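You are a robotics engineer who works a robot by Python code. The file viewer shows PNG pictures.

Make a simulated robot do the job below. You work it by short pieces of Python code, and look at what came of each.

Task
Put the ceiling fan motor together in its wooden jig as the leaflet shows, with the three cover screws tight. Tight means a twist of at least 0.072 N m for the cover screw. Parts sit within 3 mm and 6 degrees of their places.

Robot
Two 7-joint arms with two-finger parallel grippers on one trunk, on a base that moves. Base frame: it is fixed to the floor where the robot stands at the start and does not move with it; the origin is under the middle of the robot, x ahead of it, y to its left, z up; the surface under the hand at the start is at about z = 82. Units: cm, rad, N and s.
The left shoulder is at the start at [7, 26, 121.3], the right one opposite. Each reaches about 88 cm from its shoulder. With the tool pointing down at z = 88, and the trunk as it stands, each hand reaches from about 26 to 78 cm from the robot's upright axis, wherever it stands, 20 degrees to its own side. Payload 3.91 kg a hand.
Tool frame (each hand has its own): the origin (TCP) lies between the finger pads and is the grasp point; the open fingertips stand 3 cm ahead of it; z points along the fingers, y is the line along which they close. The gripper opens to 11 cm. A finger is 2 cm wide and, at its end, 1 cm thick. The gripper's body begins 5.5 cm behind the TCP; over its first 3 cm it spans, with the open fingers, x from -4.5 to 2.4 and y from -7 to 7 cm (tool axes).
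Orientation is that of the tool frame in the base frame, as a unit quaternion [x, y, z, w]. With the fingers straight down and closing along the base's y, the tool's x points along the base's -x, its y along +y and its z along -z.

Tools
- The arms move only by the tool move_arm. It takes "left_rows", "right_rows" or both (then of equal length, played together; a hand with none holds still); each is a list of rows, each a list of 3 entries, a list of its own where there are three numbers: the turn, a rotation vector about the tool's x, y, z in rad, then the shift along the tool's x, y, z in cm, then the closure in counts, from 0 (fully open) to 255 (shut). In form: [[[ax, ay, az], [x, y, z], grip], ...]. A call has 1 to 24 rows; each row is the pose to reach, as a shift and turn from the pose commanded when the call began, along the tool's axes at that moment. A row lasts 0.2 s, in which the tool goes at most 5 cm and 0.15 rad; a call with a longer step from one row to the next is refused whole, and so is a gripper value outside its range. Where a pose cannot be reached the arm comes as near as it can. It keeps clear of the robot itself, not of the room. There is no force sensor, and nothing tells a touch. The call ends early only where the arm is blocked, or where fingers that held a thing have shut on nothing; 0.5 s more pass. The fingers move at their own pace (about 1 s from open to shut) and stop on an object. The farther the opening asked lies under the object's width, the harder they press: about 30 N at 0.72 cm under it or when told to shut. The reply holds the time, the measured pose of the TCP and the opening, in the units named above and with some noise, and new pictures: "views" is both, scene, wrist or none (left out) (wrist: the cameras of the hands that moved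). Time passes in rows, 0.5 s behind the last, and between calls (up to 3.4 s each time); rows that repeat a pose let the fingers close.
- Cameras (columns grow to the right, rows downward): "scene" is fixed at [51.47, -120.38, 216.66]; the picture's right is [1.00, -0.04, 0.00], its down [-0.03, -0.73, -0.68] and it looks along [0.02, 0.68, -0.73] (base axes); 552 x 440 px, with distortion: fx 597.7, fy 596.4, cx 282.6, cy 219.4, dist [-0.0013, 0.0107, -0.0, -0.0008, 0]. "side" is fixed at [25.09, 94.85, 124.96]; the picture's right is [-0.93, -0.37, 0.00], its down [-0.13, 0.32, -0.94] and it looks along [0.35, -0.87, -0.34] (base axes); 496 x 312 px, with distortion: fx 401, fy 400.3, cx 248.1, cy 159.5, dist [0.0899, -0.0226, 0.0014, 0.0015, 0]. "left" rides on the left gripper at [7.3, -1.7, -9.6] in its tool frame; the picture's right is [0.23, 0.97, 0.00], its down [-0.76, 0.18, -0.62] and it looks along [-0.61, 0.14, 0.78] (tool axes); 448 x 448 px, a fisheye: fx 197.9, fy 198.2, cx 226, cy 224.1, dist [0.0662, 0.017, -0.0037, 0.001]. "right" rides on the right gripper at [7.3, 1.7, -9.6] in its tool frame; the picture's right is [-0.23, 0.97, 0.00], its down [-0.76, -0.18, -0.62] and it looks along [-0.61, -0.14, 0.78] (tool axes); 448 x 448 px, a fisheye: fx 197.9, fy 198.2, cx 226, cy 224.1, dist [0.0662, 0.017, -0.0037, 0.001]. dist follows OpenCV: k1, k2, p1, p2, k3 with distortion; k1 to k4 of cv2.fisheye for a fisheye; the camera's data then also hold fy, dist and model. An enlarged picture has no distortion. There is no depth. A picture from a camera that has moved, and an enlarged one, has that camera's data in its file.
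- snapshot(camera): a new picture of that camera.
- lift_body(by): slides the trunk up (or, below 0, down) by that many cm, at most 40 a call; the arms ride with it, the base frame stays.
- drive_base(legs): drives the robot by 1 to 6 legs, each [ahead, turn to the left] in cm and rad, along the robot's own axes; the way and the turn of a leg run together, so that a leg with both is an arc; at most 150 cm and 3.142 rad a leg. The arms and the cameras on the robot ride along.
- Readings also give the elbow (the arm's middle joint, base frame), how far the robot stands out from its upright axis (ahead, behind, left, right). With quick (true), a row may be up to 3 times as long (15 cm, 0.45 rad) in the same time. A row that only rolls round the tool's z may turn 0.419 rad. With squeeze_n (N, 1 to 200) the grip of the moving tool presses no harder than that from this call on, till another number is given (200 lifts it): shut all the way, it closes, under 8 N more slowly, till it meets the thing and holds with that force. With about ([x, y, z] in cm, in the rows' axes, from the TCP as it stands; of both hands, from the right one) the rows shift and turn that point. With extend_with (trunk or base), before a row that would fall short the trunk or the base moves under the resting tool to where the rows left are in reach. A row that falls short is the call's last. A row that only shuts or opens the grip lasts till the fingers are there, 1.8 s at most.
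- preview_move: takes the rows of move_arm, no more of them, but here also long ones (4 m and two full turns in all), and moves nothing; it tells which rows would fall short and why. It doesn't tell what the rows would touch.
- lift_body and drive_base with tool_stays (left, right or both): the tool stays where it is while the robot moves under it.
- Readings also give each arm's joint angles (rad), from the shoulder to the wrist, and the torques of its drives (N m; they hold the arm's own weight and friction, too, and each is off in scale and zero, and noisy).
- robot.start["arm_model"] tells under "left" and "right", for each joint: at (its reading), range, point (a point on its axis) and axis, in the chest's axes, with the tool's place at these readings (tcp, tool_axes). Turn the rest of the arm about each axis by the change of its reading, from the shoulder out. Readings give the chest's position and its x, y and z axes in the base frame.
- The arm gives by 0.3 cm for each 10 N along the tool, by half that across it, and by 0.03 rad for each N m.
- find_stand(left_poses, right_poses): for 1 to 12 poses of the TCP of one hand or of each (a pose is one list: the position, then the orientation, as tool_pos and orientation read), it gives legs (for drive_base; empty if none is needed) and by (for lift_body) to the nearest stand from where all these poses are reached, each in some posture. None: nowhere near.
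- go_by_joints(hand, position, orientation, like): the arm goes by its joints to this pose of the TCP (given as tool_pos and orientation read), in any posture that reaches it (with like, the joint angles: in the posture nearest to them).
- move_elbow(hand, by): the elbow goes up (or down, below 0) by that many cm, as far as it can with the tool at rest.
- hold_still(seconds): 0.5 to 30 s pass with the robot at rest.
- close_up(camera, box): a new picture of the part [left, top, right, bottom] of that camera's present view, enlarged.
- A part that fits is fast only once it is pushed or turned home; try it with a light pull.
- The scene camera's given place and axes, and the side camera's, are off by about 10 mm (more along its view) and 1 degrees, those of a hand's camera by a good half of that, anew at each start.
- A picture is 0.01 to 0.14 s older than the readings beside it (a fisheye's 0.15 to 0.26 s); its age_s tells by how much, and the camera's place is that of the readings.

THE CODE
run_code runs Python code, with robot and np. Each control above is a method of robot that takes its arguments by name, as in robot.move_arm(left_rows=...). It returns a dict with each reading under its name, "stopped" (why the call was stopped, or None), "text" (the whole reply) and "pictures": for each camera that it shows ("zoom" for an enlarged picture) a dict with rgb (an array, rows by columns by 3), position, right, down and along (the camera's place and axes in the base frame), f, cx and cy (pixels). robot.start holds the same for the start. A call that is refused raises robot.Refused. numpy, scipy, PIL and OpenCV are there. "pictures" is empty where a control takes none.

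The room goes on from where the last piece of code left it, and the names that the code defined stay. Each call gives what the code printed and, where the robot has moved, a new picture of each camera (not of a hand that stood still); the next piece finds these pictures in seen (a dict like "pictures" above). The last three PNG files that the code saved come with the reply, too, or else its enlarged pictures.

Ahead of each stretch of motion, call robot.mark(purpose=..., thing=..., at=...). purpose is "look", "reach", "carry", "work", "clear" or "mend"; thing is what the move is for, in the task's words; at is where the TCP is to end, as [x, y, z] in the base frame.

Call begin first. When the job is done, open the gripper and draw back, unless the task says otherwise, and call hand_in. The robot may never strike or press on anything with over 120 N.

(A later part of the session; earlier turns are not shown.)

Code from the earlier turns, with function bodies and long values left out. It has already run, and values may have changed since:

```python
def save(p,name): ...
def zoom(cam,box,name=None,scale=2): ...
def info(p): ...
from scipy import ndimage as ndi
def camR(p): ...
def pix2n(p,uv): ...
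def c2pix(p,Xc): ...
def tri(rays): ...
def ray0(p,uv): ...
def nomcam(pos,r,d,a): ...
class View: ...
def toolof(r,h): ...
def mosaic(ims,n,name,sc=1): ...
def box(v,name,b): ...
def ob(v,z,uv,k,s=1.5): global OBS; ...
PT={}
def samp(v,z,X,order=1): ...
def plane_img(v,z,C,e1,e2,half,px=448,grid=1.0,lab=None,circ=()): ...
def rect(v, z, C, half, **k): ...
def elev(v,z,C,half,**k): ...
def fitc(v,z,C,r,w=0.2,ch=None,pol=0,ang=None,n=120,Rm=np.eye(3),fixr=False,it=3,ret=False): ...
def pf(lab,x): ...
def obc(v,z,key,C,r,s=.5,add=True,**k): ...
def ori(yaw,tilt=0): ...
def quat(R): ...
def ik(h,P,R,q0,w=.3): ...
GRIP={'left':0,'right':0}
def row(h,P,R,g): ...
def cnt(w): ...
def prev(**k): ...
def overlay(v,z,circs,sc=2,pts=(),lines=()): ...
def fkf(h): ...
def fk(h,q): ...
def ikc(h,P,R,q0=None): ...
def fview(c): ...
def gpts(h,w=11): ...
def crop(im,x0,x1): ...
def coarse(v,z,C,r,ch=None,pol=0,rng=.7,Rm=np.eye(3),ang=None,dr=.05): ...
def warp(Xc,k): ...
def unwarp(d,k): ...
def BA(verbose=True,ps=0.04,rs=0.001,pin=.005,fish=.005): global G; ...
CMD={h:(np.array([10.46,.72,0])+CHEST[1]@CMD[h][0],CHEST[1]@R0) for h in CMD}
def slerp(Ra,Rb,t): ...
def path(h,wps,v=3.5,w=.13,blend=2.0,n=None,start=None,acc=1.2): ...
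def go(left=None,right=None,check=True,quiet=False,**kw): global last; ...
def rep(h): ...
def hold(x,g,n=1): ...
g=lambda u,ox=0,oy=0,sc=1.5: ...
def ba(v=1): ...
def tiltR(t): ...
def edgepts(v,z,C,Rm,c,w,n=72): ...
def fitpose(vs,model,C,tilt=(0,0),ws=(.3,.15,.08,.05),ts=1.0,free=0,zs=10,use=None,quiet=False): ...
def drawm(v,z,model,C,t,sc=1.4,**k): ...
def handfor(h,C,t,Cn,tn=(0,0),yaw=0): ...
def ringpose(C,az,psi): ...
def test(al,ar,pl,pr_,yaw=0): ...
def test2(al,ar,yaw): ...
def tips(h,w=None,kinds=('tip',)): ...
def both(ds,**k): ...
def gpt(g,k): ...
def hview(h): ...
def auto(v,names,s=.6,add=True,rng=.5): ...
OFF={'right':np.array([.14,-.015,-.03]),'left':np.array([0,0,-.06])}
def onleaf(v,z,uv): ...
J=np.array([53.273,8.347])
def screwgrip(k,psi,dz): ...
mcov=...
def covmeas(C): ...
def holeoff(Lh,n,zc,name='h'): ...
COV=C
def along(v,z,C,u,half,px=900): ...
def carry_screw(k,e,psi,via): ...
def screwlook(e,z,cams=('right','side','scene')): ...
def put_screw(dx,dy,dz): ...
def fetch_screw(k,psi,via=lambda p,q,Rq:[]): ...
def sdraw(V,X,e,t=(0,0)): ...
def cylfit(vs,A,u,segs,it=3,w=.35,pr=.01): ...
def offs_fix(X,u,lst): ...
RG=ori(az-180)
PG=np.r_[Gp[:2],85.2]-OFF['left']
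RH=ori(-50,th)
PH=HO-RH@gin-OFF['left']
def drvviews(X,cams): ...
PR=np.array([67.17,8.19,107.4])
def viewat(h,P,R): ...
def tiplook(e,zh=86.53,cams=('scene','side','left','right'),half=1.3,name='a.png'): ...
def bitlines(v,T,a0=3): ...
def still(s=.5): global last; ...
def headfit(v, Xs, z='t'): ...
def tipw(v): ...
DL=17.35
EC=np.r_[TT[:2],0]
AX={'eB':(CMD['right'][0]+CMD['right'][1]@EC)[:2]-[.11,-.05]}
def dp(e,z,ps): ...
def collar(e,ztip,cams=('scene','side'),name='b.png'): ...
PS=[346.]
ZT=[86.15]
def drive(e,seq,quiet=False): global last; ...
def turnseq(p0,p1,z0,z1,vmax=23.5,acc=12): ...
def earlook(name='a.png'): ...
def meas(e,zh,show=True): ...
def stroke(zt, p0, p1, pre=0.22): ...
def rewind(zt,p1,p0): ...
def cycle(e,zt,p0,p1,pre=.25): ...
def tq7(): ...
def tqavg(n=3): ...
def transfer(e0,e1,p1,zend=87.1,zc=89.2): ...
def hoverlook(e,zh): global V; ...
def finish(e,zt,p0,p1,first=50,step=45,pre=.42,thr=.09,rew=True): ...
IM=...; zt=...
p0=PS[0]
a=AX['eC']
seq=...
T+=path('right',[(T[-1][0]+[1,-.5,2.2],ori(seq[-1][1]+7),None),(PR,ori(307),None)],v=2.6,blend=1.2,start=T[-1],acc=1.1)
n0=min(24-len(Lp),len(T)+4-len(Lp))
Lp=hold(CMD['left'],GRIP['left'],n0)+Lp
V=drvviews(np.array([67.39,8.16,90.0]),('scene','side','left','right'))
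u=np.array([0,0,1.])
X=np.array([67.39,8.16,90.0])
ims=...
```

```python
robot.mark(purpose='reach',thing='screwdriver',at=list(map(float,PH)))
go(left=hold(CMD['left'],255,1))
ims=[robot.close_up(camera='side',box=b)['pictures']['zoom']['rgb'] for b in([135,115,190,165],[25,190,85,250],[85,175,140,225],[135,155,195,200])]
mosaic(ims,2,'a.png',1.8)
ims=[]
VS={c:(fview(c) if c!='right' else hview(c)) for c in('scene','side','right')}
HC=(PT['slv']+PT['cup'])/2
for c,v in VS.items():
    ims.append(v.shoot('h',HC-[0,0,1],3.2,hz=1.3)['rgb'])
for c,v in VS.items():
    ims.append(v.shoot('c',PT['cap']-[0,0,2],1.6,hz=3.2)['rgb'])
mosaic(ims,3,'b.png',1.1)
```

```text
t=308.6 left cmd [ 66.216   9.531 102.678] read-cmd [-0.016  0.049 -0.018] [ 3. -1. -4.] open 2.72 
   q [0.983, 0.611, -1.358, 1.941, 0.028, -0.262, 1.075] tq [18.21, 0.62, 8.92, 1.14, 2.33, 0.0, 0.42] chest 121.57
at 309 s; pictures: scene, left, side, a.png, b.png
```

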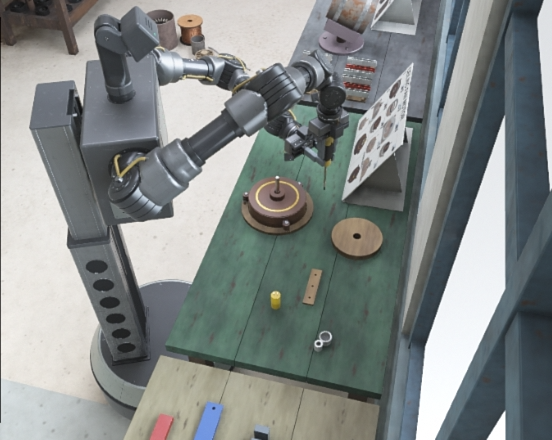

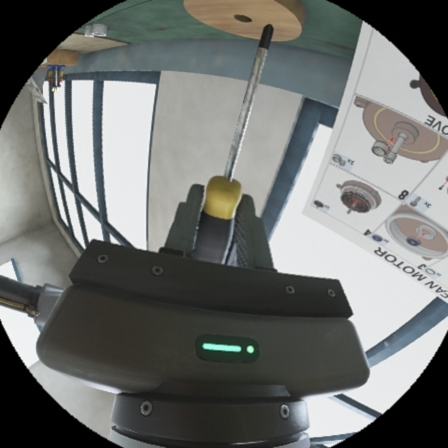

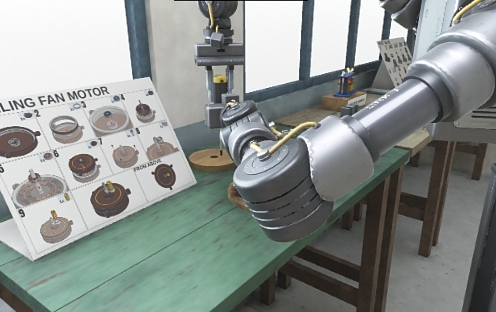

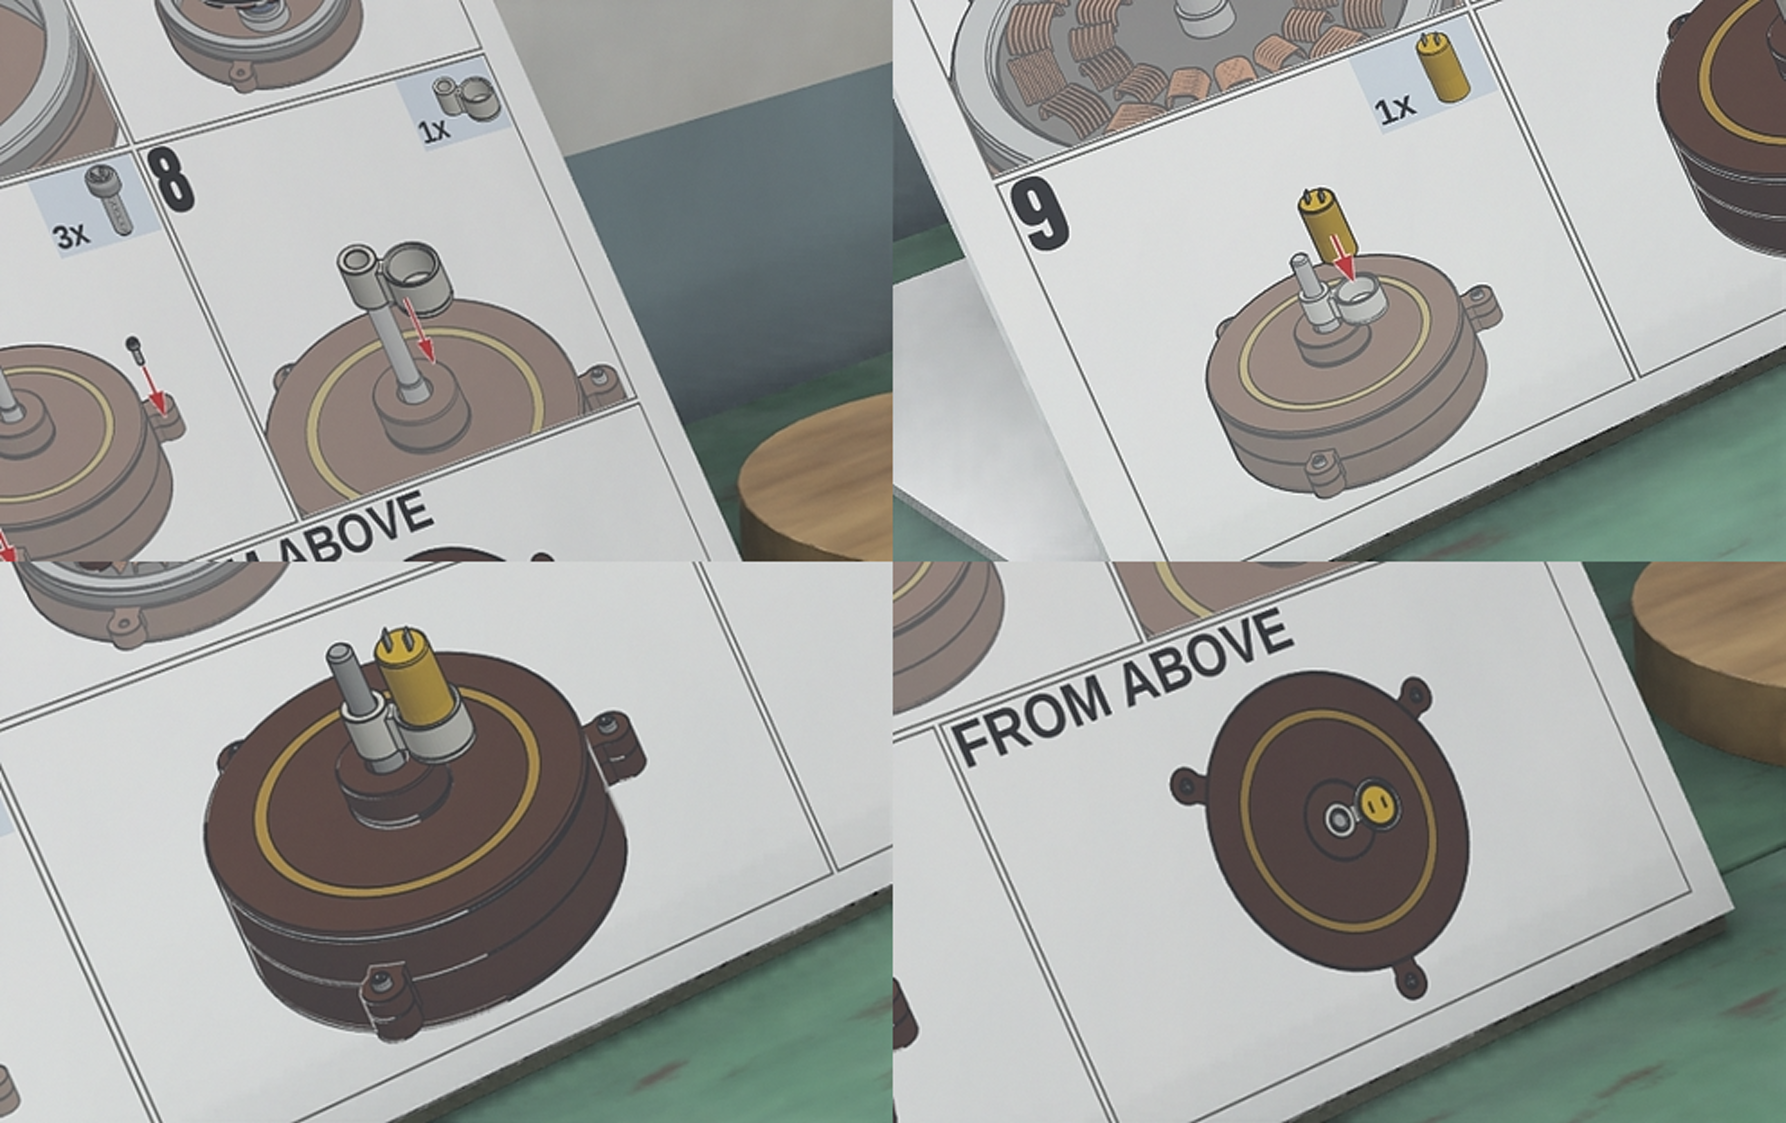

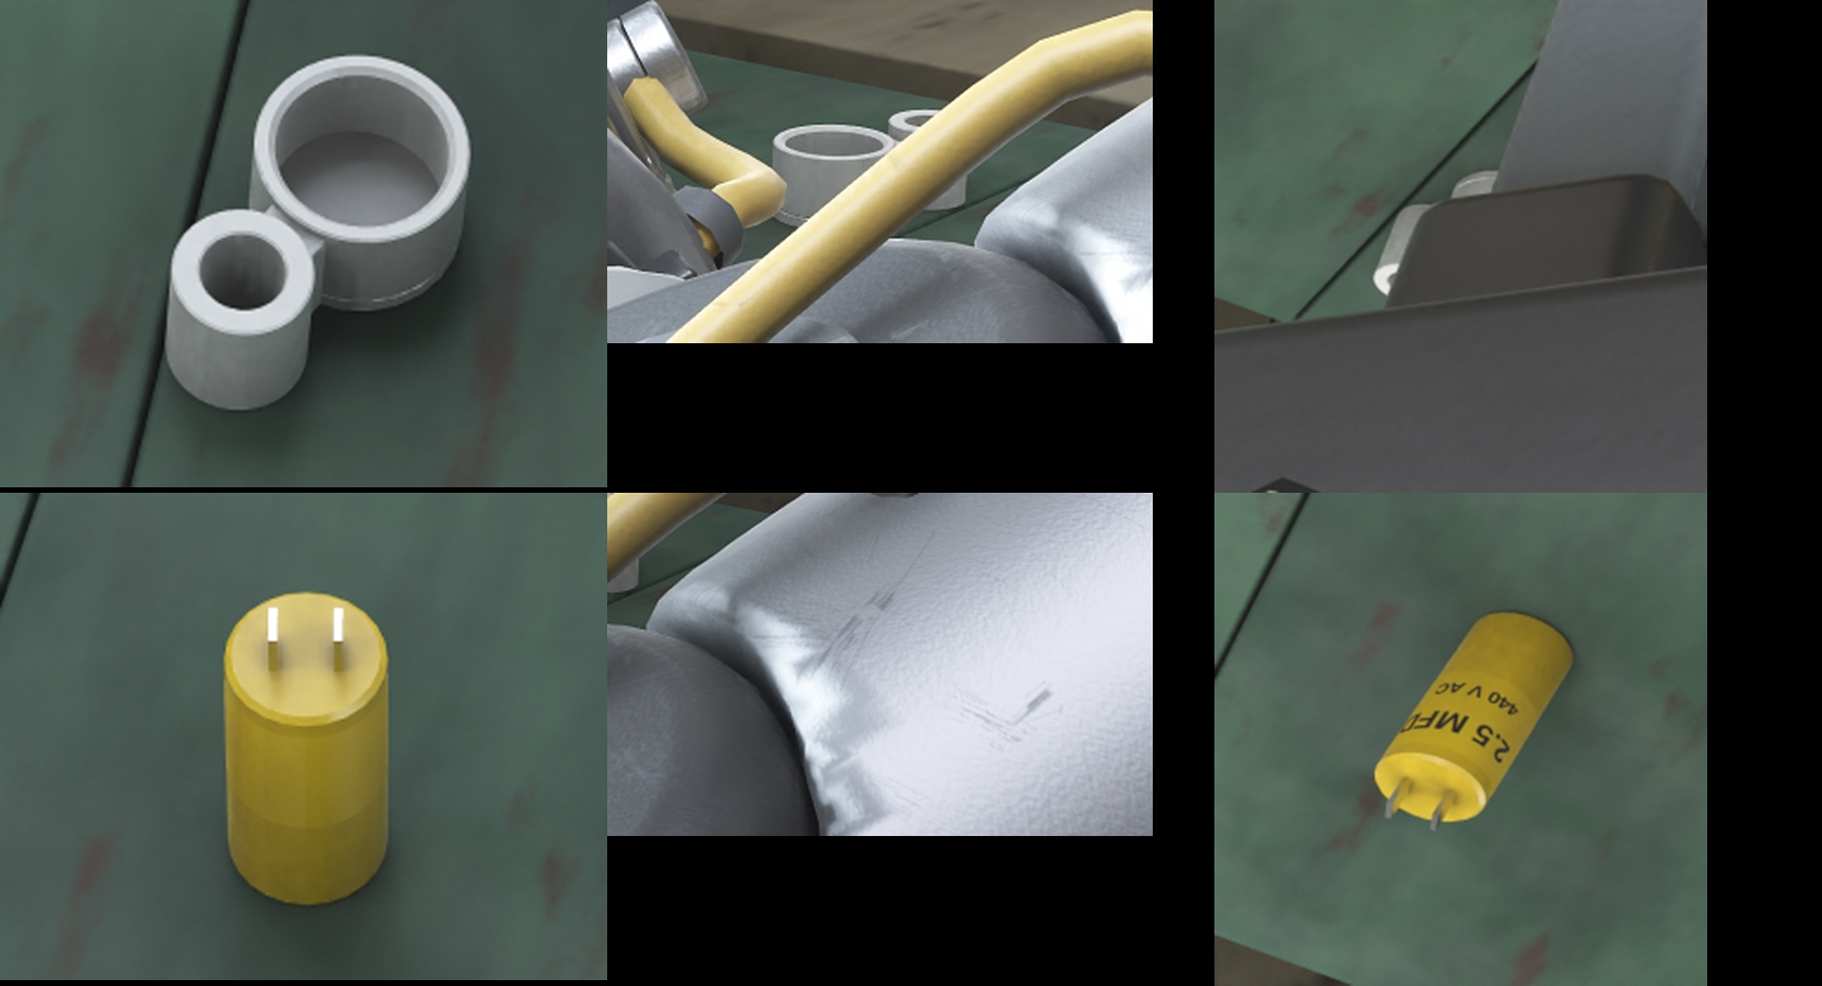

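```python
GH=np.r_[PT['slv'][:2],81.9+.3+3.01]-OFF['right']
print(ikc('right',GH,ori(228.2))[0], ikc('right',np.array([53.3,8.3,96]),ori(74.3))[0], ikc('right',np.array([52,-28,88]),ori(180))[0])
pr=CMD['right'][0]; d=-CMD['right'][1][:,0]
Rp=path('right',[(pr+3.6*d,ori(305),None),((68,-14,104),ori(275),None),(GH+[0,1.5,8],ori(230),cnt(4.2)),(GH+[0,0,3.5],ori(228.2),None)],v=3.0,start=(pr,CMD['right'][1],cnt(4.6)),blend=2)
Lp=hold(CMD['left'],255,2)+path('left',[((64.5,19,105),ori(-72,-52),None),((63,32,104),ori(-105,-15),None),((64,46,98),ori(-155),None),(PG+[0,0,5],RG,None),(PG+[0,0,1.2],RG,None)],w=.145,v=4,acc=1.6)
print(len(Rp),len(Lp))
tipl=RH.T@(np.array([67.35,8.05,89.95])-PH); endl=RH.T@(np.array([67.35,8.05,110.45])-PH); print(tipl,endl, PG+RG@tipl, PG+RG@endl)
for k,x in enumerate(Lp): print(k,(x[0]+x[1]@tipl).round(1),(x[0]+x[1]@endl).round(1),Rp[min(k,len(Rp)-1)][0].round(1))
```

```text
[ 1.568  1.138 -1.926  1.713 -1.216 -0.051 -1.696] [ 1.827 -0.042 -1.865  1.805 -1.217  0.18   2.265] [ 1.71   0.963 -2.083  2.304 -1.217 -0.201 -0.136]
22 28
[12.596 -0.083  2.609] [-7.868 -0.083  1.403] [80.16  50.872 82.651] [60.739 57.324 83.857]
0 [67.4  8.1 90. ] [ 67.4   8.1 110.4] [ 67.7   7.6 107.4]
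1 [67.4  8.1 90. ] [ 67.4   8.1 110.4] [ 68.7   6.  107.4]
2 [67.   8.9 90. ] [ 67.3   8.3 110.5] [ 69.2   3.4 107.1]
3 [66.2 11.1 90.3] [ 67.3   9.  110.6] [ 69.    0.6 106.6]
4 [65.2 14.3 90.8] [ 67.2  10.  110.7] [ 68.8  -2.2 106.1]
5 [64.2 17.6 91.5] [ 67.   11.  110.7] [ 68.6  -5.  105.6]
6 [63.4 20.9 92.3] [ 66.7  12.1 110.6] [ 68.4  -7.8 105.1]
7 [62.8 24.2 93.3] [ 66.3  13.2 110.3] [ 68.2 -10.7 104.6]
8 [62.9 27.6 93.9] [ 65.5  14.7 109.6] [ 68.  -13.4 104. ]
9 [63.3 31.  94.5] [ 64.7  16.2 108.7] [ 67.6 -16.1 103.1]
10 [63.8 34.2 95.3] [ 63.8  18.  107.8] [ 67.  -18.7 102.1]
11 [64.4 37.3 96.1] [ 62.9  19.8 106.8] [ 66.4 -21.2 101. ]
12 [65.1 40.1 97.1] [ 61.9  21.8 105.8] [ 65.9 -23.8  99.9]
13 [65.9 42.7 98. ] [ 61.   24.  104.8] [ 65.3 -26.4  98.8]
14 [67.4 44.7 97.8] [ 60.1  26.5 103.6] [ 64.8 -29.   97.8]
15 [69.2 46.4 97.4] [ 59.3  29.1 102.3] [ 64.2 -31.6  96.7]
16 [70.8 47.8 96.9] [ 58.5  31.9 101.1] [ 63.6 -34.2  95.6]
17 [72.3 49.1 96.5] [57.9 34.8 99.8] [ 63.1 -36.7  94.5]
18 [73.6 50.1 96.1] [57.4 37.9 98.5] [ 62.6 -39.2  93.3]
19 [74.8 51.  95.6] [57.  41.  97.3] [ 62.4 -40.6  91.1]
20 [76.  51.4 94.8] [57.  43.9 96. ] [ 62.4 -41.2  89.4]
21 [77.4 51.3 93.3] [57.5 46.6 94.5] [ 62.4 -41.4  88.7]
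22 [78.4 51.2 91.9] [58.1 49.4 93.1] [ 62.4 -41.4  88.7]
23 [79.3 51.1 90.4] [58.8 52.1 91.6] [ 62.4 -41.4  88.7]
24 [79.9 51.  89. ] [59.8 54.9 90.2] [ 62.4 -41.4  88.7]
25 [80.1 50.9 87.1] [60.6 57.1 88.3] [ 62.4 -41.4  88.7]
26 [80.2 50.9 84.8] [60.7 57.3 86. ] [ 62.4 -41.4  88.7]
27 [80.2 50.9 83.9] [60.7 57.3 85.1] [ 62.4 -41.4  88.7]
at 309 s; pictures: none, as the robot has not moved
```

```python
v=fview('side'); v.z['f']=robot.close_up(camera='side',box=[0,200,96,280])['pictures']['zoom']; save(v.z['f']['rgb'],'a.png')
h_,w_=v.z['f']['rgb'].shape[:2]; print(w_,h_)
c=v.onz('f',np.array([[32/96*w_,61/80*h_]]),81.9); print('corner',c)
Lp=hold(CMD['left'],255,1)+path('left',[((64.5,19,105),ori(-72,-55),None),((63,32,104),ori(-105,-22),None),((64,46,98),ori(-155,-3),None),(PG+[-.8,-1,5.5],ori(-190),None),(PG+[0,0,2.2],RG,None)],w=.147,v=4,acc=1.8)
print(len(Lp))
for k,x in enumerate(Lp): print(k,(x[0]+x[1]@tipl).round(1),(x[0]+x[1]@endl).round(1),Rp[min(k,len(Rp)-1)][0].round(1))
```

```text
496 312
corner [83.793 51.034 81.9  ]
25
0 [67.4  8.1 90. ] [ 67.4   8.1 110.4] [ 67.7   7.6 107.4]
1 [67.   9.1 90. ] [ 67.3   8.4 110.5] [ 68.7   6.  107.4]
2 [66.1 11.6 90.4] [ 67.3   9.3 110.7] [ 69.2   3.4 107.1]
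3 [65.  15.  90.9] [ 67.1  10.4 110.8] [ 69.    0.6 106.6]
4 [64.1 18.4 91.7] [ 66.8  11.6 110.8] [ 68.8  -2.2 106.1]
5 [63.3 21.8 92.6] [ 66.4  12.8 110.7] [ 68.6  -5.  105.6]
6 [62.9 25.3 93.3] [ 65.8  14.2 110.3] [ 68.4  -7.8 105.1]
7 [63.2 28.9 93.8] [ 65.   15.9 109.5] [ 68.2 -10.7 104.6]
8 [63.7 32.4 94.4] [ 64.1  17.7 108.7] [ 68.  -13.4 104. ]
9 [64.2 35.7 95. ] [ 63.1  19.6 107.7] [ 67.6 -16.1 103.1]
10 [64.8 38.8 95.8] [ 62.1  21.7 106.8] [ 67.  -18.7 102.1]
11 [65.6 41.7 96.6] [ 61.1  24.  105.8] [ 66.4 -21.2 101. ]
12 [67.1 43.9 96.6] [ 60.2  26.4 104.6] [ 65.9 -23.8  99.9]
13 [68.8 45.7 96.2] [ 59.4  28.9 103.3] [ 65.3 -26.4  98.8]
14 [70.4 47.3 95.9] [ 58.6  31.6 102. ] [ 64.8 -29.   97.8]
15 [71.9 48.6 95.6] [ 58.   34.5 100.6] [ 64.2 -31.6  96.7]
16 [73.3 49.8 95.3] [57.4 37.5 99.3] [ 63.6 -34.2  95.6]
17 [74.5 50.7 95. ] [57.  40.5 97.9] [ 63.1 -36.7  94.5]
18 [75.7 51.4 94.2] [56.9 43.6 96.5] [ 62.6 -39.2  93.3]
19 [77.1 51.5 92.7] [57.3 46.5 94.7] [ 62.4 -40.6  91.1]
20 [78.3 51.6 91.2] [58.  49.4 92.9] [ 62.4 -41.2  89.4]
21 [79.2 51.6 89.6] [58.7 52.4 91.1] [ 62.4 -41.4  88.7]
22 [79.8 51.5 87.9] [59.7 55.2 89.1] [ 62.4 -41.4  88.7]
23 [80.1 51.1 85.7] [60.4 56.8 86.9] [ 62.4 -41.4  88.7]
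24 [80.2 50.9 84.9] [60.7 57.3 86.1] [ 62.4 -41.4  88.7]
at 309 s; pictures: a.png
```

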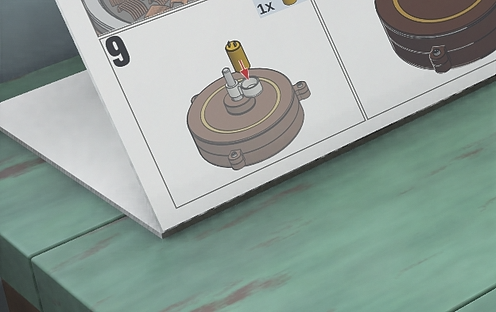

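```python
robot.mark(purpose='clear',thing='screwdriver',at=list(map(float,pr+3.6*d)))
go(right=hold(CMD['right'],cnt(4.8),1))
Rp=path('right',[(pr+3.6*d,ori(305),None),((68,-14,104),ori(275),None),(GH+[0,1.5,8],ori(230),cnt(4.2)),(GH+[0,0,3.5],ori(228.2),None)],v=3.0,blend=2)
robot.mark(purpose='carry',thing='screwdriver back to its place',at=list(map(float,PG)))
go(left=Lp[1:],right=Rp)
still()
vl=hview('left'); vs=fview('side'); vc=fview('scene'); vr=hview('right')
pl,Rl=CMD['left']; A_=pl+Rl@tipl; B_=pl+Rl@endl; u=(B_-A_)/np.linalg.norm(B_-A_)
ims=[]
for v in(vs,vc):
    try:
        v.shoot('d',(A_+B_)/2,11,hz=4); ims.append(along(v,'d',(A_+B_)/2,u,12,px=1500))
    except Exception as ex: print(ex)
mosaic(ims,1,'a.png')
hc=[(PT['slv'],.634),(PT['slv'],1.05),(PT['cup'],1.6),(PT['cup'],1.3)]
ims=[]
for v in(vr,vc,vs):
    v.shoot('h',HC-[0,0,1],3.,hz=1.3); ims.append(overlay(v,'h',hc,1.3))
mosaic(ims,3,'b.png',.9)
```

```text
t=309.7 right cmd [ 67.17   8.19 107.4 ] read-cmd [ 0.22 -0.05  0.08] [ 4. -2. -1.] open 4.75 
   q [2.138, -0.122, -2.232, 1.321, -0.976, 0.716, -2.164] tq [21.2, 3.95, 4.19, -4.1, -0.06, 0.12, 0.13] chest 121.57
t=315.3 left cmd [68.18  54.765 87.46 ] read-cmd [ 0.17   0.115 -0.08 ] [ 6. -3. -3.] open 2.72 
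   q [1.578, 0.482, -2.182, 0.698, -1.152, 0.454, -1.73] tq [25.1, -2.34, 3.87, -4.68, 0.38, -0.18, 0.44] chest 121.78
t=315.3 right cmd [ 62.406 -41.38   88.74 ] read-cmd [ 0.224 -0.03  -0.03 ] [ 2. -4.  2.] open 4.18 
   q [1.824, 1.119, -2.201, 1.763, -1.152, 0.031, -1.648] tq [15.69, -4.12, 7.16, 0.17, -0.06, 0.11, 0.22] chest 121.78
at 316 s; pictures: scene, right, left, side, a.png, b.png
```

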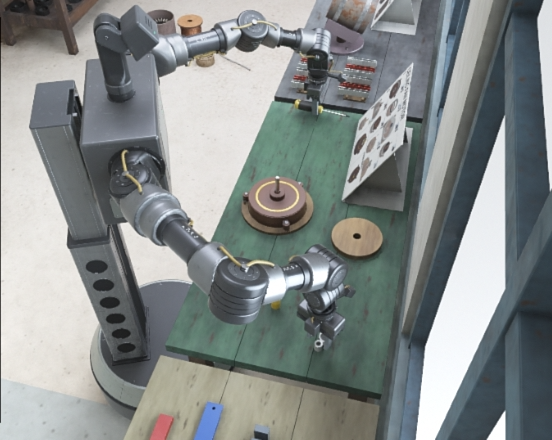

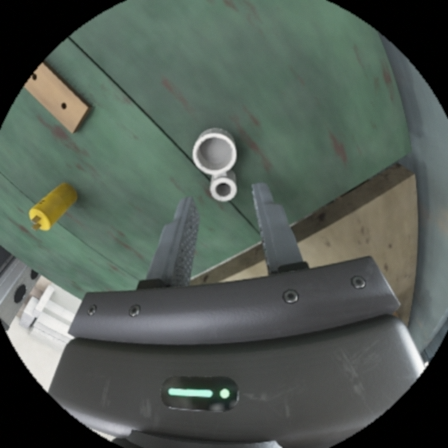

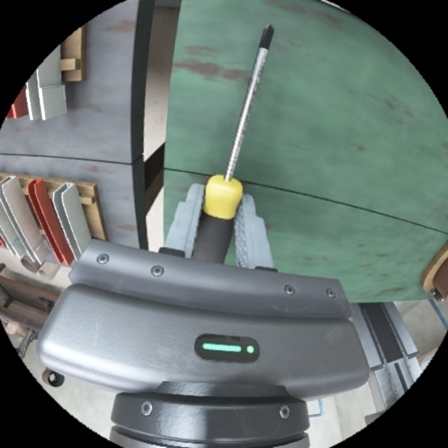

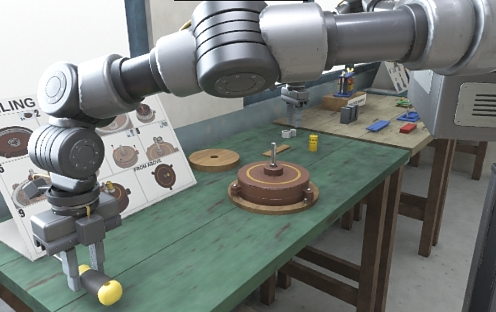

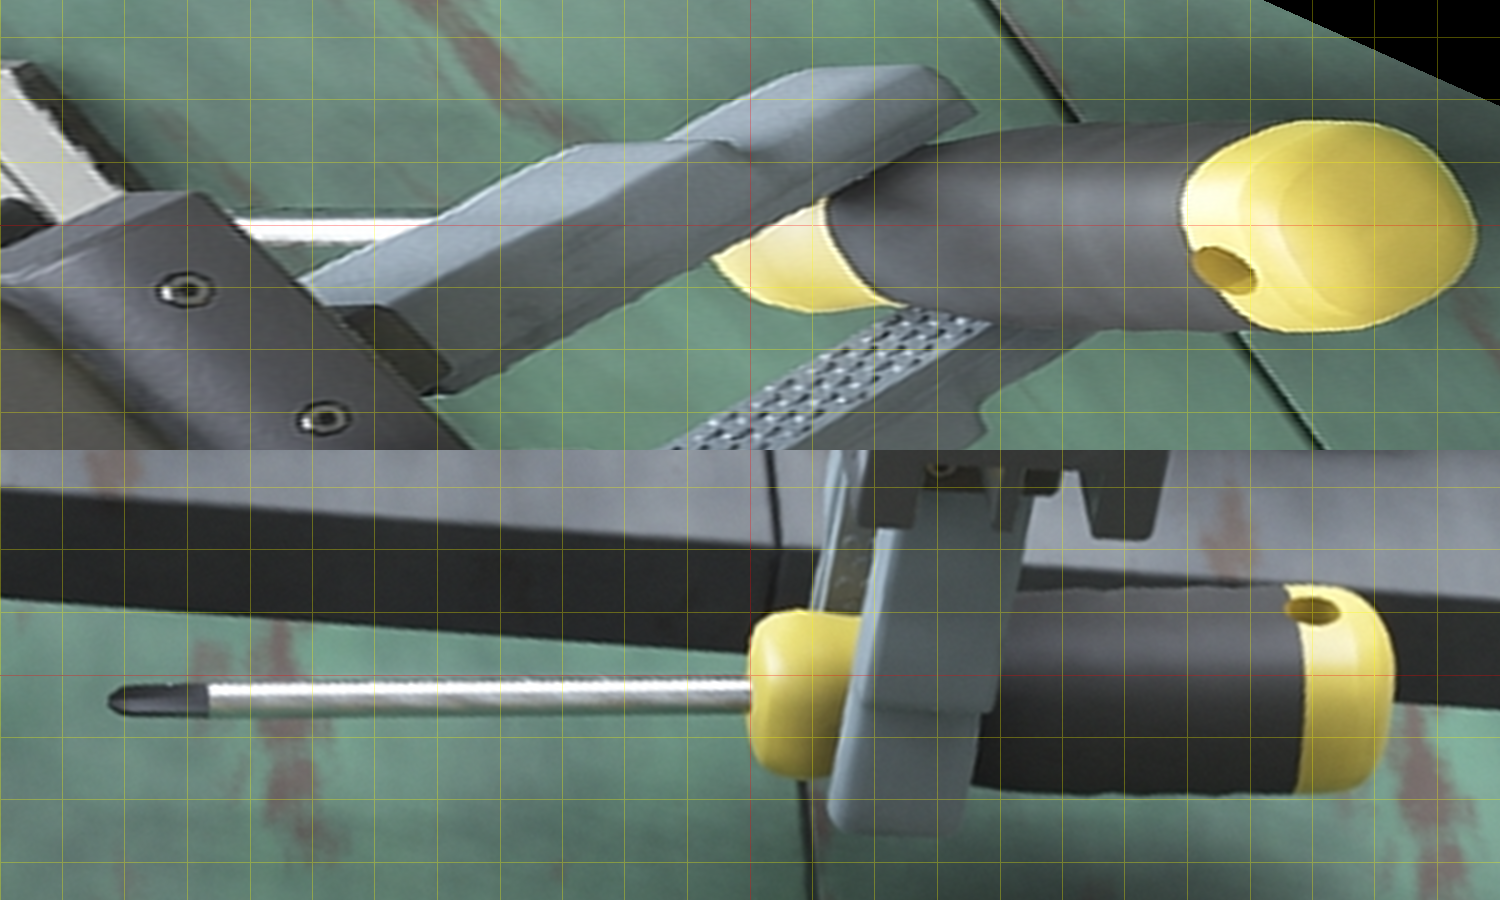

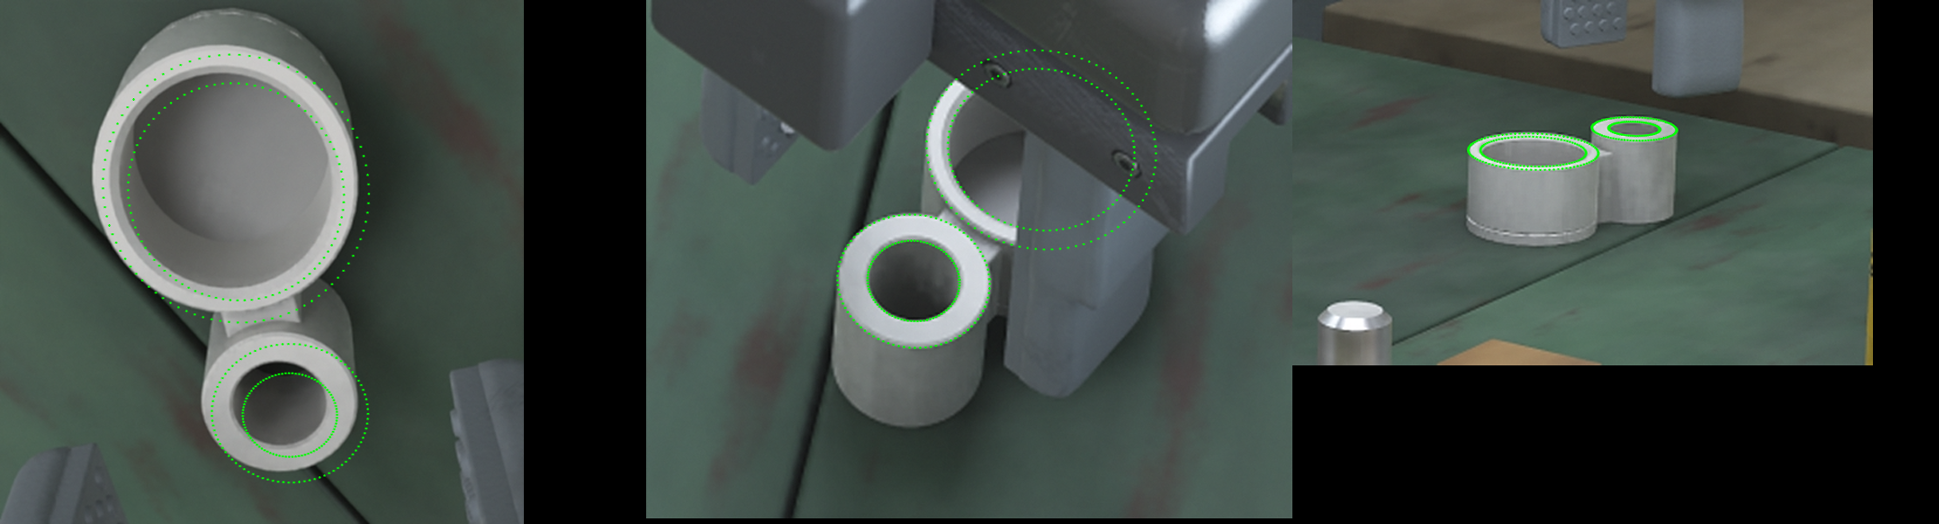

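```python
def holderfit(v,z,Cs,Cc,w=.3):
    az=np.degrees(np.arctan2(*(Cc-Cs)[[1,0]]))
    a=fitc(v,z,Cs,1.05,w=w,pol=-1,ang=[(az+50,az+310)],it=4); b=fitc(v,z,Cc,1.58,w=w,pol=-1,ang=[(az-150,az+150)],it=4)
    print(v.cam,'sleeve',a,'cup',b,'az %.2f'%np.degrees(np.arctan2(*(b[0]-a[0])[[1,0]])),'d %.3f'%np.linalg.norm((b[0]-a[0])[:2])); return a[0],b[0]
Cs,Cc=holderfit(vr,'h',PT['slv']+[0,.15,0],PT['cup']+[0,.15,0],.2)
holderfit(VS['scene'],'h',PT['slv'],PT['cup'],.15)
ims=[overlay(vr,'h',[(Cs,.634),(Cs,1.05),(Cc,1.6),(Cc,1.3)],1.3)]
for v in(vr,VS['scene']):
    if v is vr: v.shoot('c',PT['cap'],1.8,hz=1.2)
    ims.append(plane_img(v,'c',PT['cap']+[0,0,.9],np.array([1.,0,0]),np.array([0,-1.,0]),1.5,px=580,grid=.5))
mosaic(ims,3,'a.png')
```

```text
right sleeve (array([ 62.61 , -41.178,  84.125]), np.float64(1.0430595021567424), np.float64(0.001240827376715492), np.float64(1.0)) cup (array([ 64.511, -39.054,  83.909]), np.float64(1.5865034865775904), np.float64(0.002200117900940768), np.float64(1.0)) az 48.18 d 2.850
scene sleeve (array([ 62.559, -41.386,  84.125]), np.float64(1.0520513619074736), np.float64(0.002629570954920557), np.float64(1.0)) cup (array([ 64.49 , -39.219,  83.909]), np.float64(1.6004013649695972), np.float64(0.0029429255023882828), np.float64(1.0)) az 48.29 d 2.903
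at 316 s; pictures: a.png
```

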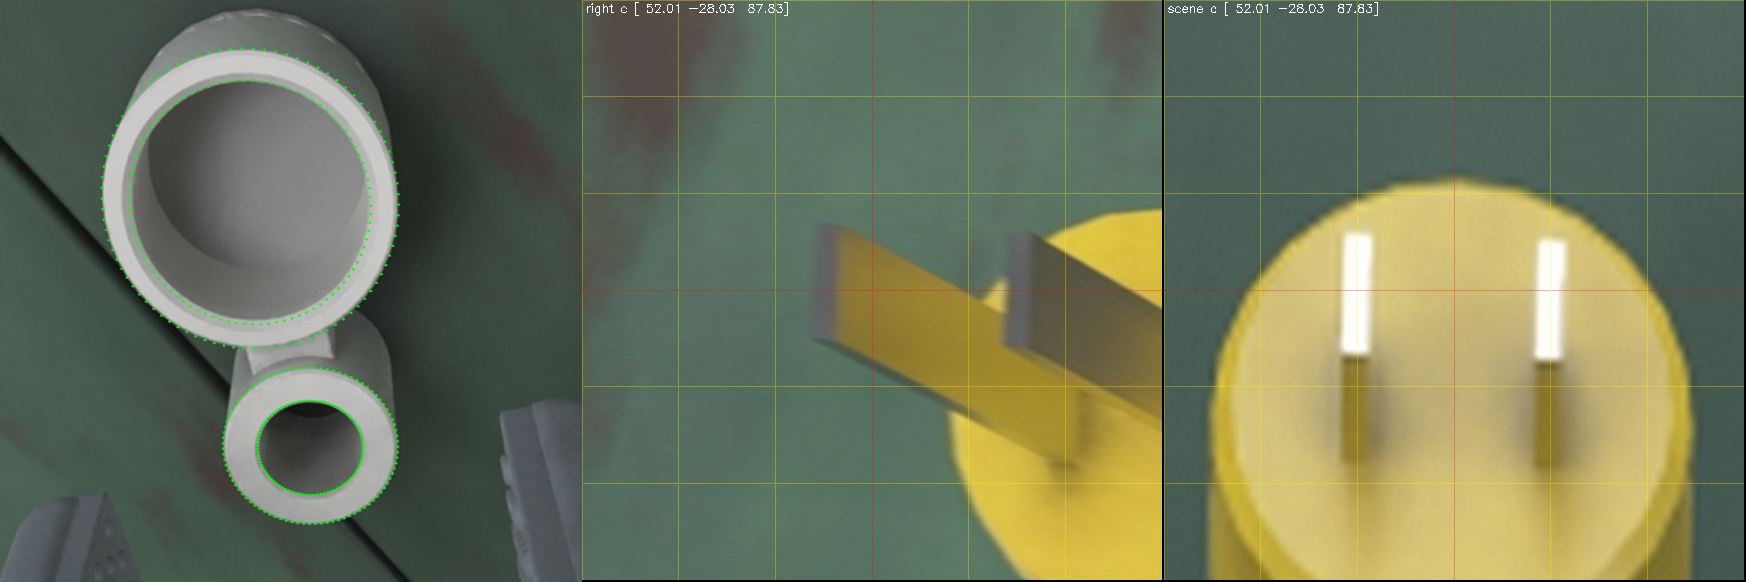

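```python
GH2=GH+[.03,.17,-.05]
robot.mark(purpose='reach',thing='capacitor holder',at=GH2.tolist())
Rp=path('right',[(GH2+[0,0,1.5],None,None),(GH2,None,None)],v=1.2,acc=.6)
Lp=path('left',[(PG+[0,0,-.02],RG,None)],v=.8,acc=.35,n=len(Rp))
go(left=Lp+Lp[-1:]+hold(Lp[-1],cnt(4.6),1),right=Rp+Rp[-1:]*(1+len(Lp)-len(Rp))+hold(Rp[-1],255,1))
still()
vr=hview('right'); vr.shoot('h',HC-[0,0,1],3.,hz=1.3)
Cs,Cc=holderfit(vr,'h',Cs,Cc,.2)
vs=fview('side'); vs.shoot('h',HC,3.5,hz=2); vs.shoot('d',np.array([68,55,83.5]),10,hz=3)
mosaic([overlay(vr,'h',[(Cs,.634),(Cs,1.05),(Cc,1.6),(Cc,1.3)],1.3),overlay(vs,'h',hc,1.3),overlay(vs,'d',[],1.3)],3,'a.png')
```

```text
t=318.1 left cmd [68.18  54.765 85.24 ] read-cmd [ 0.27  -0.055  0.02 ] [ 2.  2. -3.] open 4.61 
   q [1.543, 0.464, -2.194, 0.658, -1.126, 0.468, -1.733] tq [25.26, -1.14, 3.04, -4.76, 0.39, -0.11, 0.38] chest 121.38
t=318.1 right cmd [ 62.436 -41.21   85.19 ] read-cmd [ 0.254 -0.16  -0.01 ] [ 1. -2.  2.] open 1.98 
   q [1.698, 1.107, -2.138, 1.719, -1.114, -0.009, -1.67] tq [15.47, -1.91, 6.98, 0.31, -0.03, 0.04, 0.15] chest 121.38
right sleeve (array([ 62.591, -41.198,  84.125]), np.float64(1.0067530588229143), np.float64(0.006175436652239075), np.float64(0.9883720930232558)) cup (array([ 64.5  , -39.012,  83.909]), np.float64(1.5896453566548165), np.float64(0.003046286098045581), np.float64(1.0)) az 48.86 d 2.903
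at 319 s; pictures: scene, right, left, side, a.png
```

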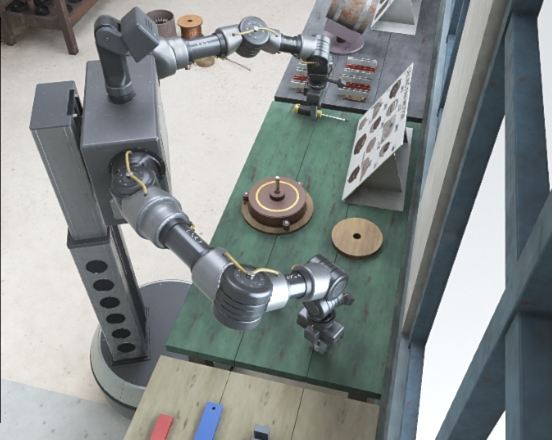

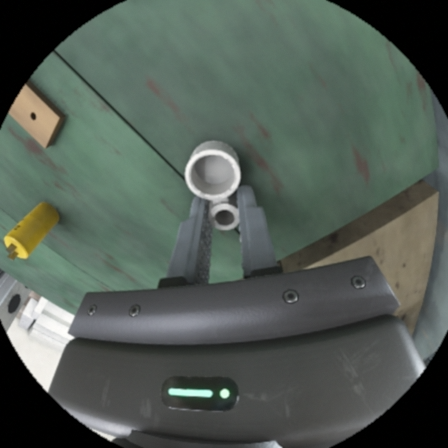

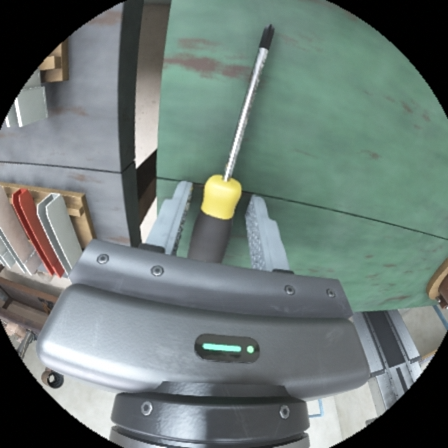

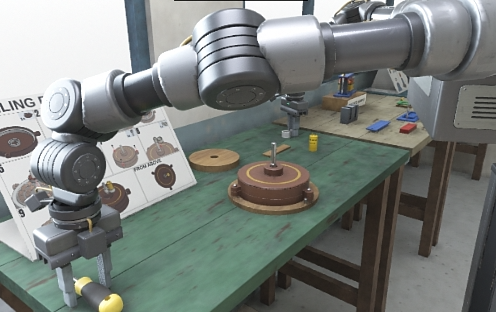

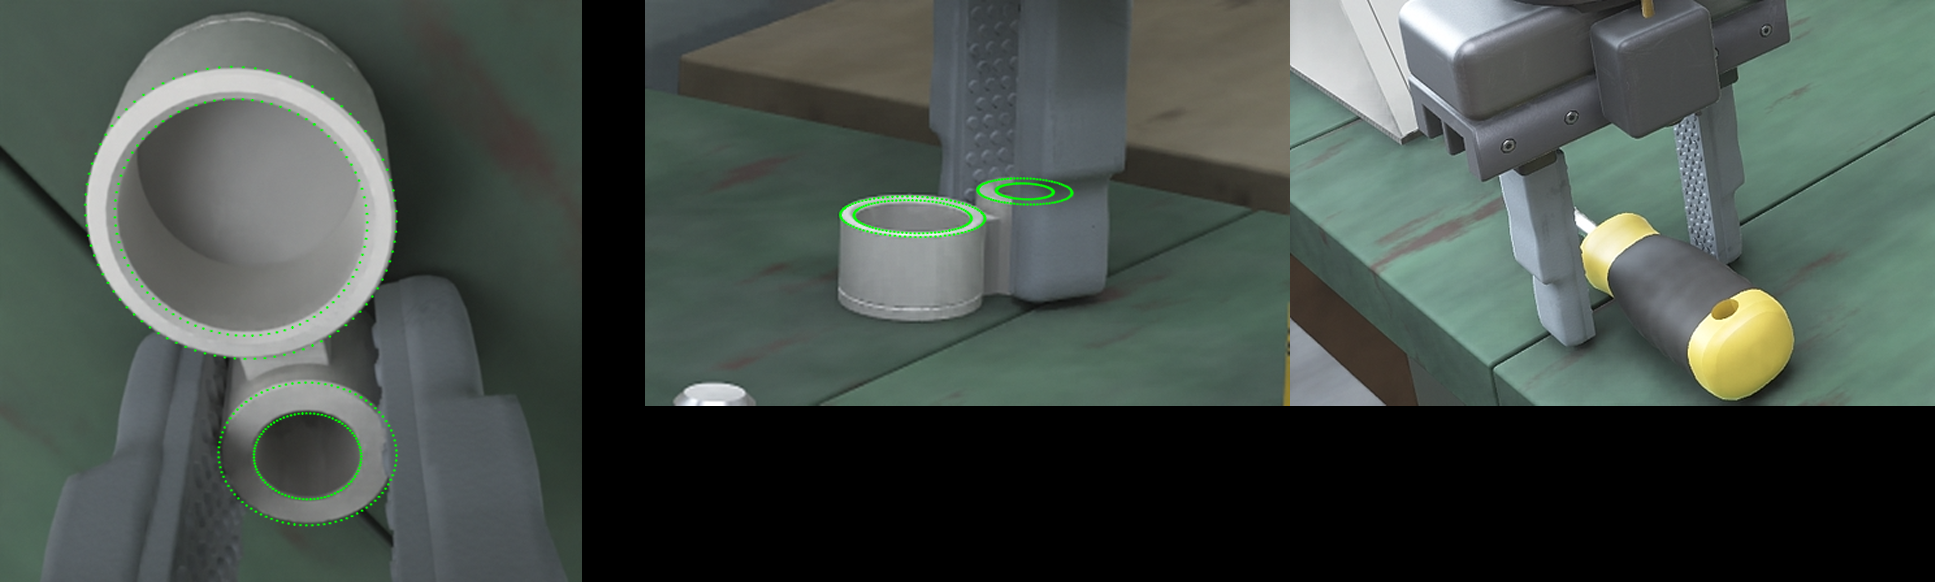

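```python
a0=vs.z['d']['rgb'].astype(float); still(1.0); vs.shoot('d',np.array([68,55,83.5]),10,hz=3); a1=vs.z['d']['rgb'].astype(float)
cen=lambda a:np.array(ndi.center_of_mass(((a[...,0]+a[...,1])/2-a[...,2]>60)&(np.arange(a.shape[0])[:,None]>150)))
dd=cen(a1)-cen(a0); print('driver moved px',dd)
if np.abs(dd).max()<.7:
    SH=np.array([53.33,8.34,95.42]); HH=np.r_[SH[:2]-[.16,-.02],99.45]
    robot.mark(purpose='carry',thing='capacitor holder onto the shaft',at=[HH[0],HH[1],93.3])
    Rp=path('right',[(GH2+[0,0,3],ori(226),None),((59,-22,97),ori(165),None),(HH+[0,-1,1.6],ori(80),None),(HH,ori(73.7),None)],v=3.6,w=.145,blend=2,acc=1.4)
    Lp=path('left',[(PG+[0,0,6],None,None),(PG+[-9,-5,17],None,None)],v=2.5,acc=.8)
    print(len(Rp))
    go(left=Lp,right=Rp); still()
    vr=hview('right'); vs=fview('side'); vc=fview('scene')
    X=CMD['right'][0]+OFF['right']-[0,0,1.07]; e=np.array([np.cos(np.radians(254.25)),np.sin(np.radians(254.25)),0]); Xc=X+2.9*e-[0,0,.21]
    ims=[]
    for v in(vr,vs,vc):
        v.shoot('h',(X+Xc)/2-[0,0,1.8],3.2,hz=2.3); ims.append(overlay(v,'h',[(X,.634),(X,1.05),(Xc,1.6),(Xc-[0,0,2],1.6),(SH,.466)],1.3))
    mosaic(ims,3,'a.png')
```

```text
driver moved px [0.094 0.126]
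22
t=324.7 left cmd [ 59.18   49.765 102.26 ] read-cmd [ 0.03  -0.045 -0.05 ] [ 2. -0. -3.] open 4.61 
   q [2.03, 0.766, -2.152, 1.545, -1.33, 0.328, -1.319] tq [19.82, -6.82, 6.9, -3.96, 0.49, -0.19, 0.4] chest 121.43
t=324.7 right cmd [53.17  8.36 99.45] read-cmd [ 0.21 -0.08 -0.09] [2. 1. 1.] open 1.98 
   q [1.925, -0.031, -1.876, 1.833, -1.173, 0.262, 2.297] tq [19.23, 2.27, 7.17, -1.48, -0.16, 0.05, 0.17] chest 121.43
at 325 s; pictures: scene, right, left, side
```

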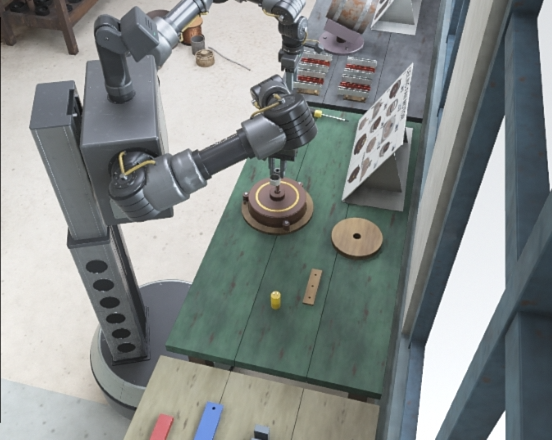

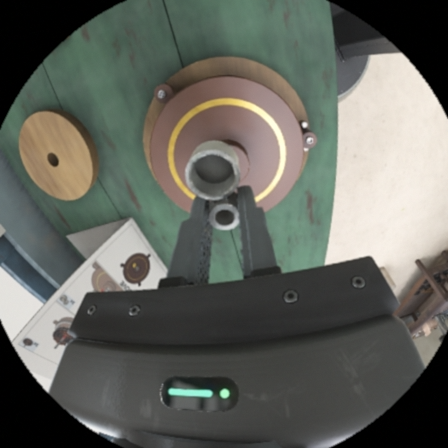

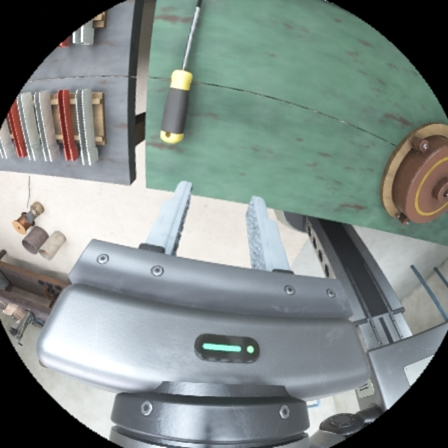

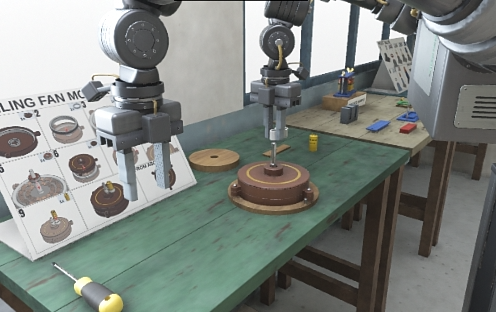

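```python
mosaic(ims,3,'a.png',.88)
Cs2,Cc2=holderfit(vr,'h',X,Xc,.15)
ims2=[elev(vs,'h',SH+[0,0,1],2.6,px=800,grid=.5),elev(vc,'h',SH+[0,0,.5],3.2,px=800,grid=.5)]
mosaic(ims2,2,'b.png')
vr.shoot('cov',np.r_[J[:2],87.5],9)
print(COV); Cv,tv,_=fitpose([(vr,'cov')],mcov[:2],COV,ts=.003)
vs.shoot('cov',np.r_[J[:2],87.5],9); vc.shoot('cov',np.r_[J[:2],87.5],9)
Cf,tf,_=fitpose([(vs,'cov'),(vc,'cov')],mcov[:2],COV,ts=.003)
print('hand frame minus fixed',Cv-Cf,'sleeve in fixed frame',Cs2-(Cv-Cf),'cup-based',Cc2-2.9*e-(Cv-Cf),'shaft',SH)
```

```text
right sleeve (array([53.317,  8.348, 98.35 ]), np.float64(1.0163619670035935), np.float64(0.00561320443713198), np.float64(0.9651162790697675)) cup (array([52.528,  5.535, 98.14 ]), np.float64(1.5966509851087298), np.float64(0.0021738768511372353), np.float64(0.85)) az -105.67 d 2.921
[53.253  8.356 87.547]
pose [53.253  8.519 87.548] tilt deg [-0.007  0.001] | ri0:54/-0.04/0.04 ri1:54/+0.05/0.05
pose [53.238  8.355 87.538] tilt deg [-0.013  0.041] | si0:66/-0.04/0.08 si1:67/-0.03/0.10 sc0:66/-0.07/0.09 sc1:65/-0.00/0.04
hand frame minus fixed [0.015 0.164 0.009] sleeve in fixed frame [53.302  8.184 98.341] cup-based [53.3    8.162 98.131] shaft [53.33  8.34 95.42]
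at 325 s; pictures: a.png, b.png
```

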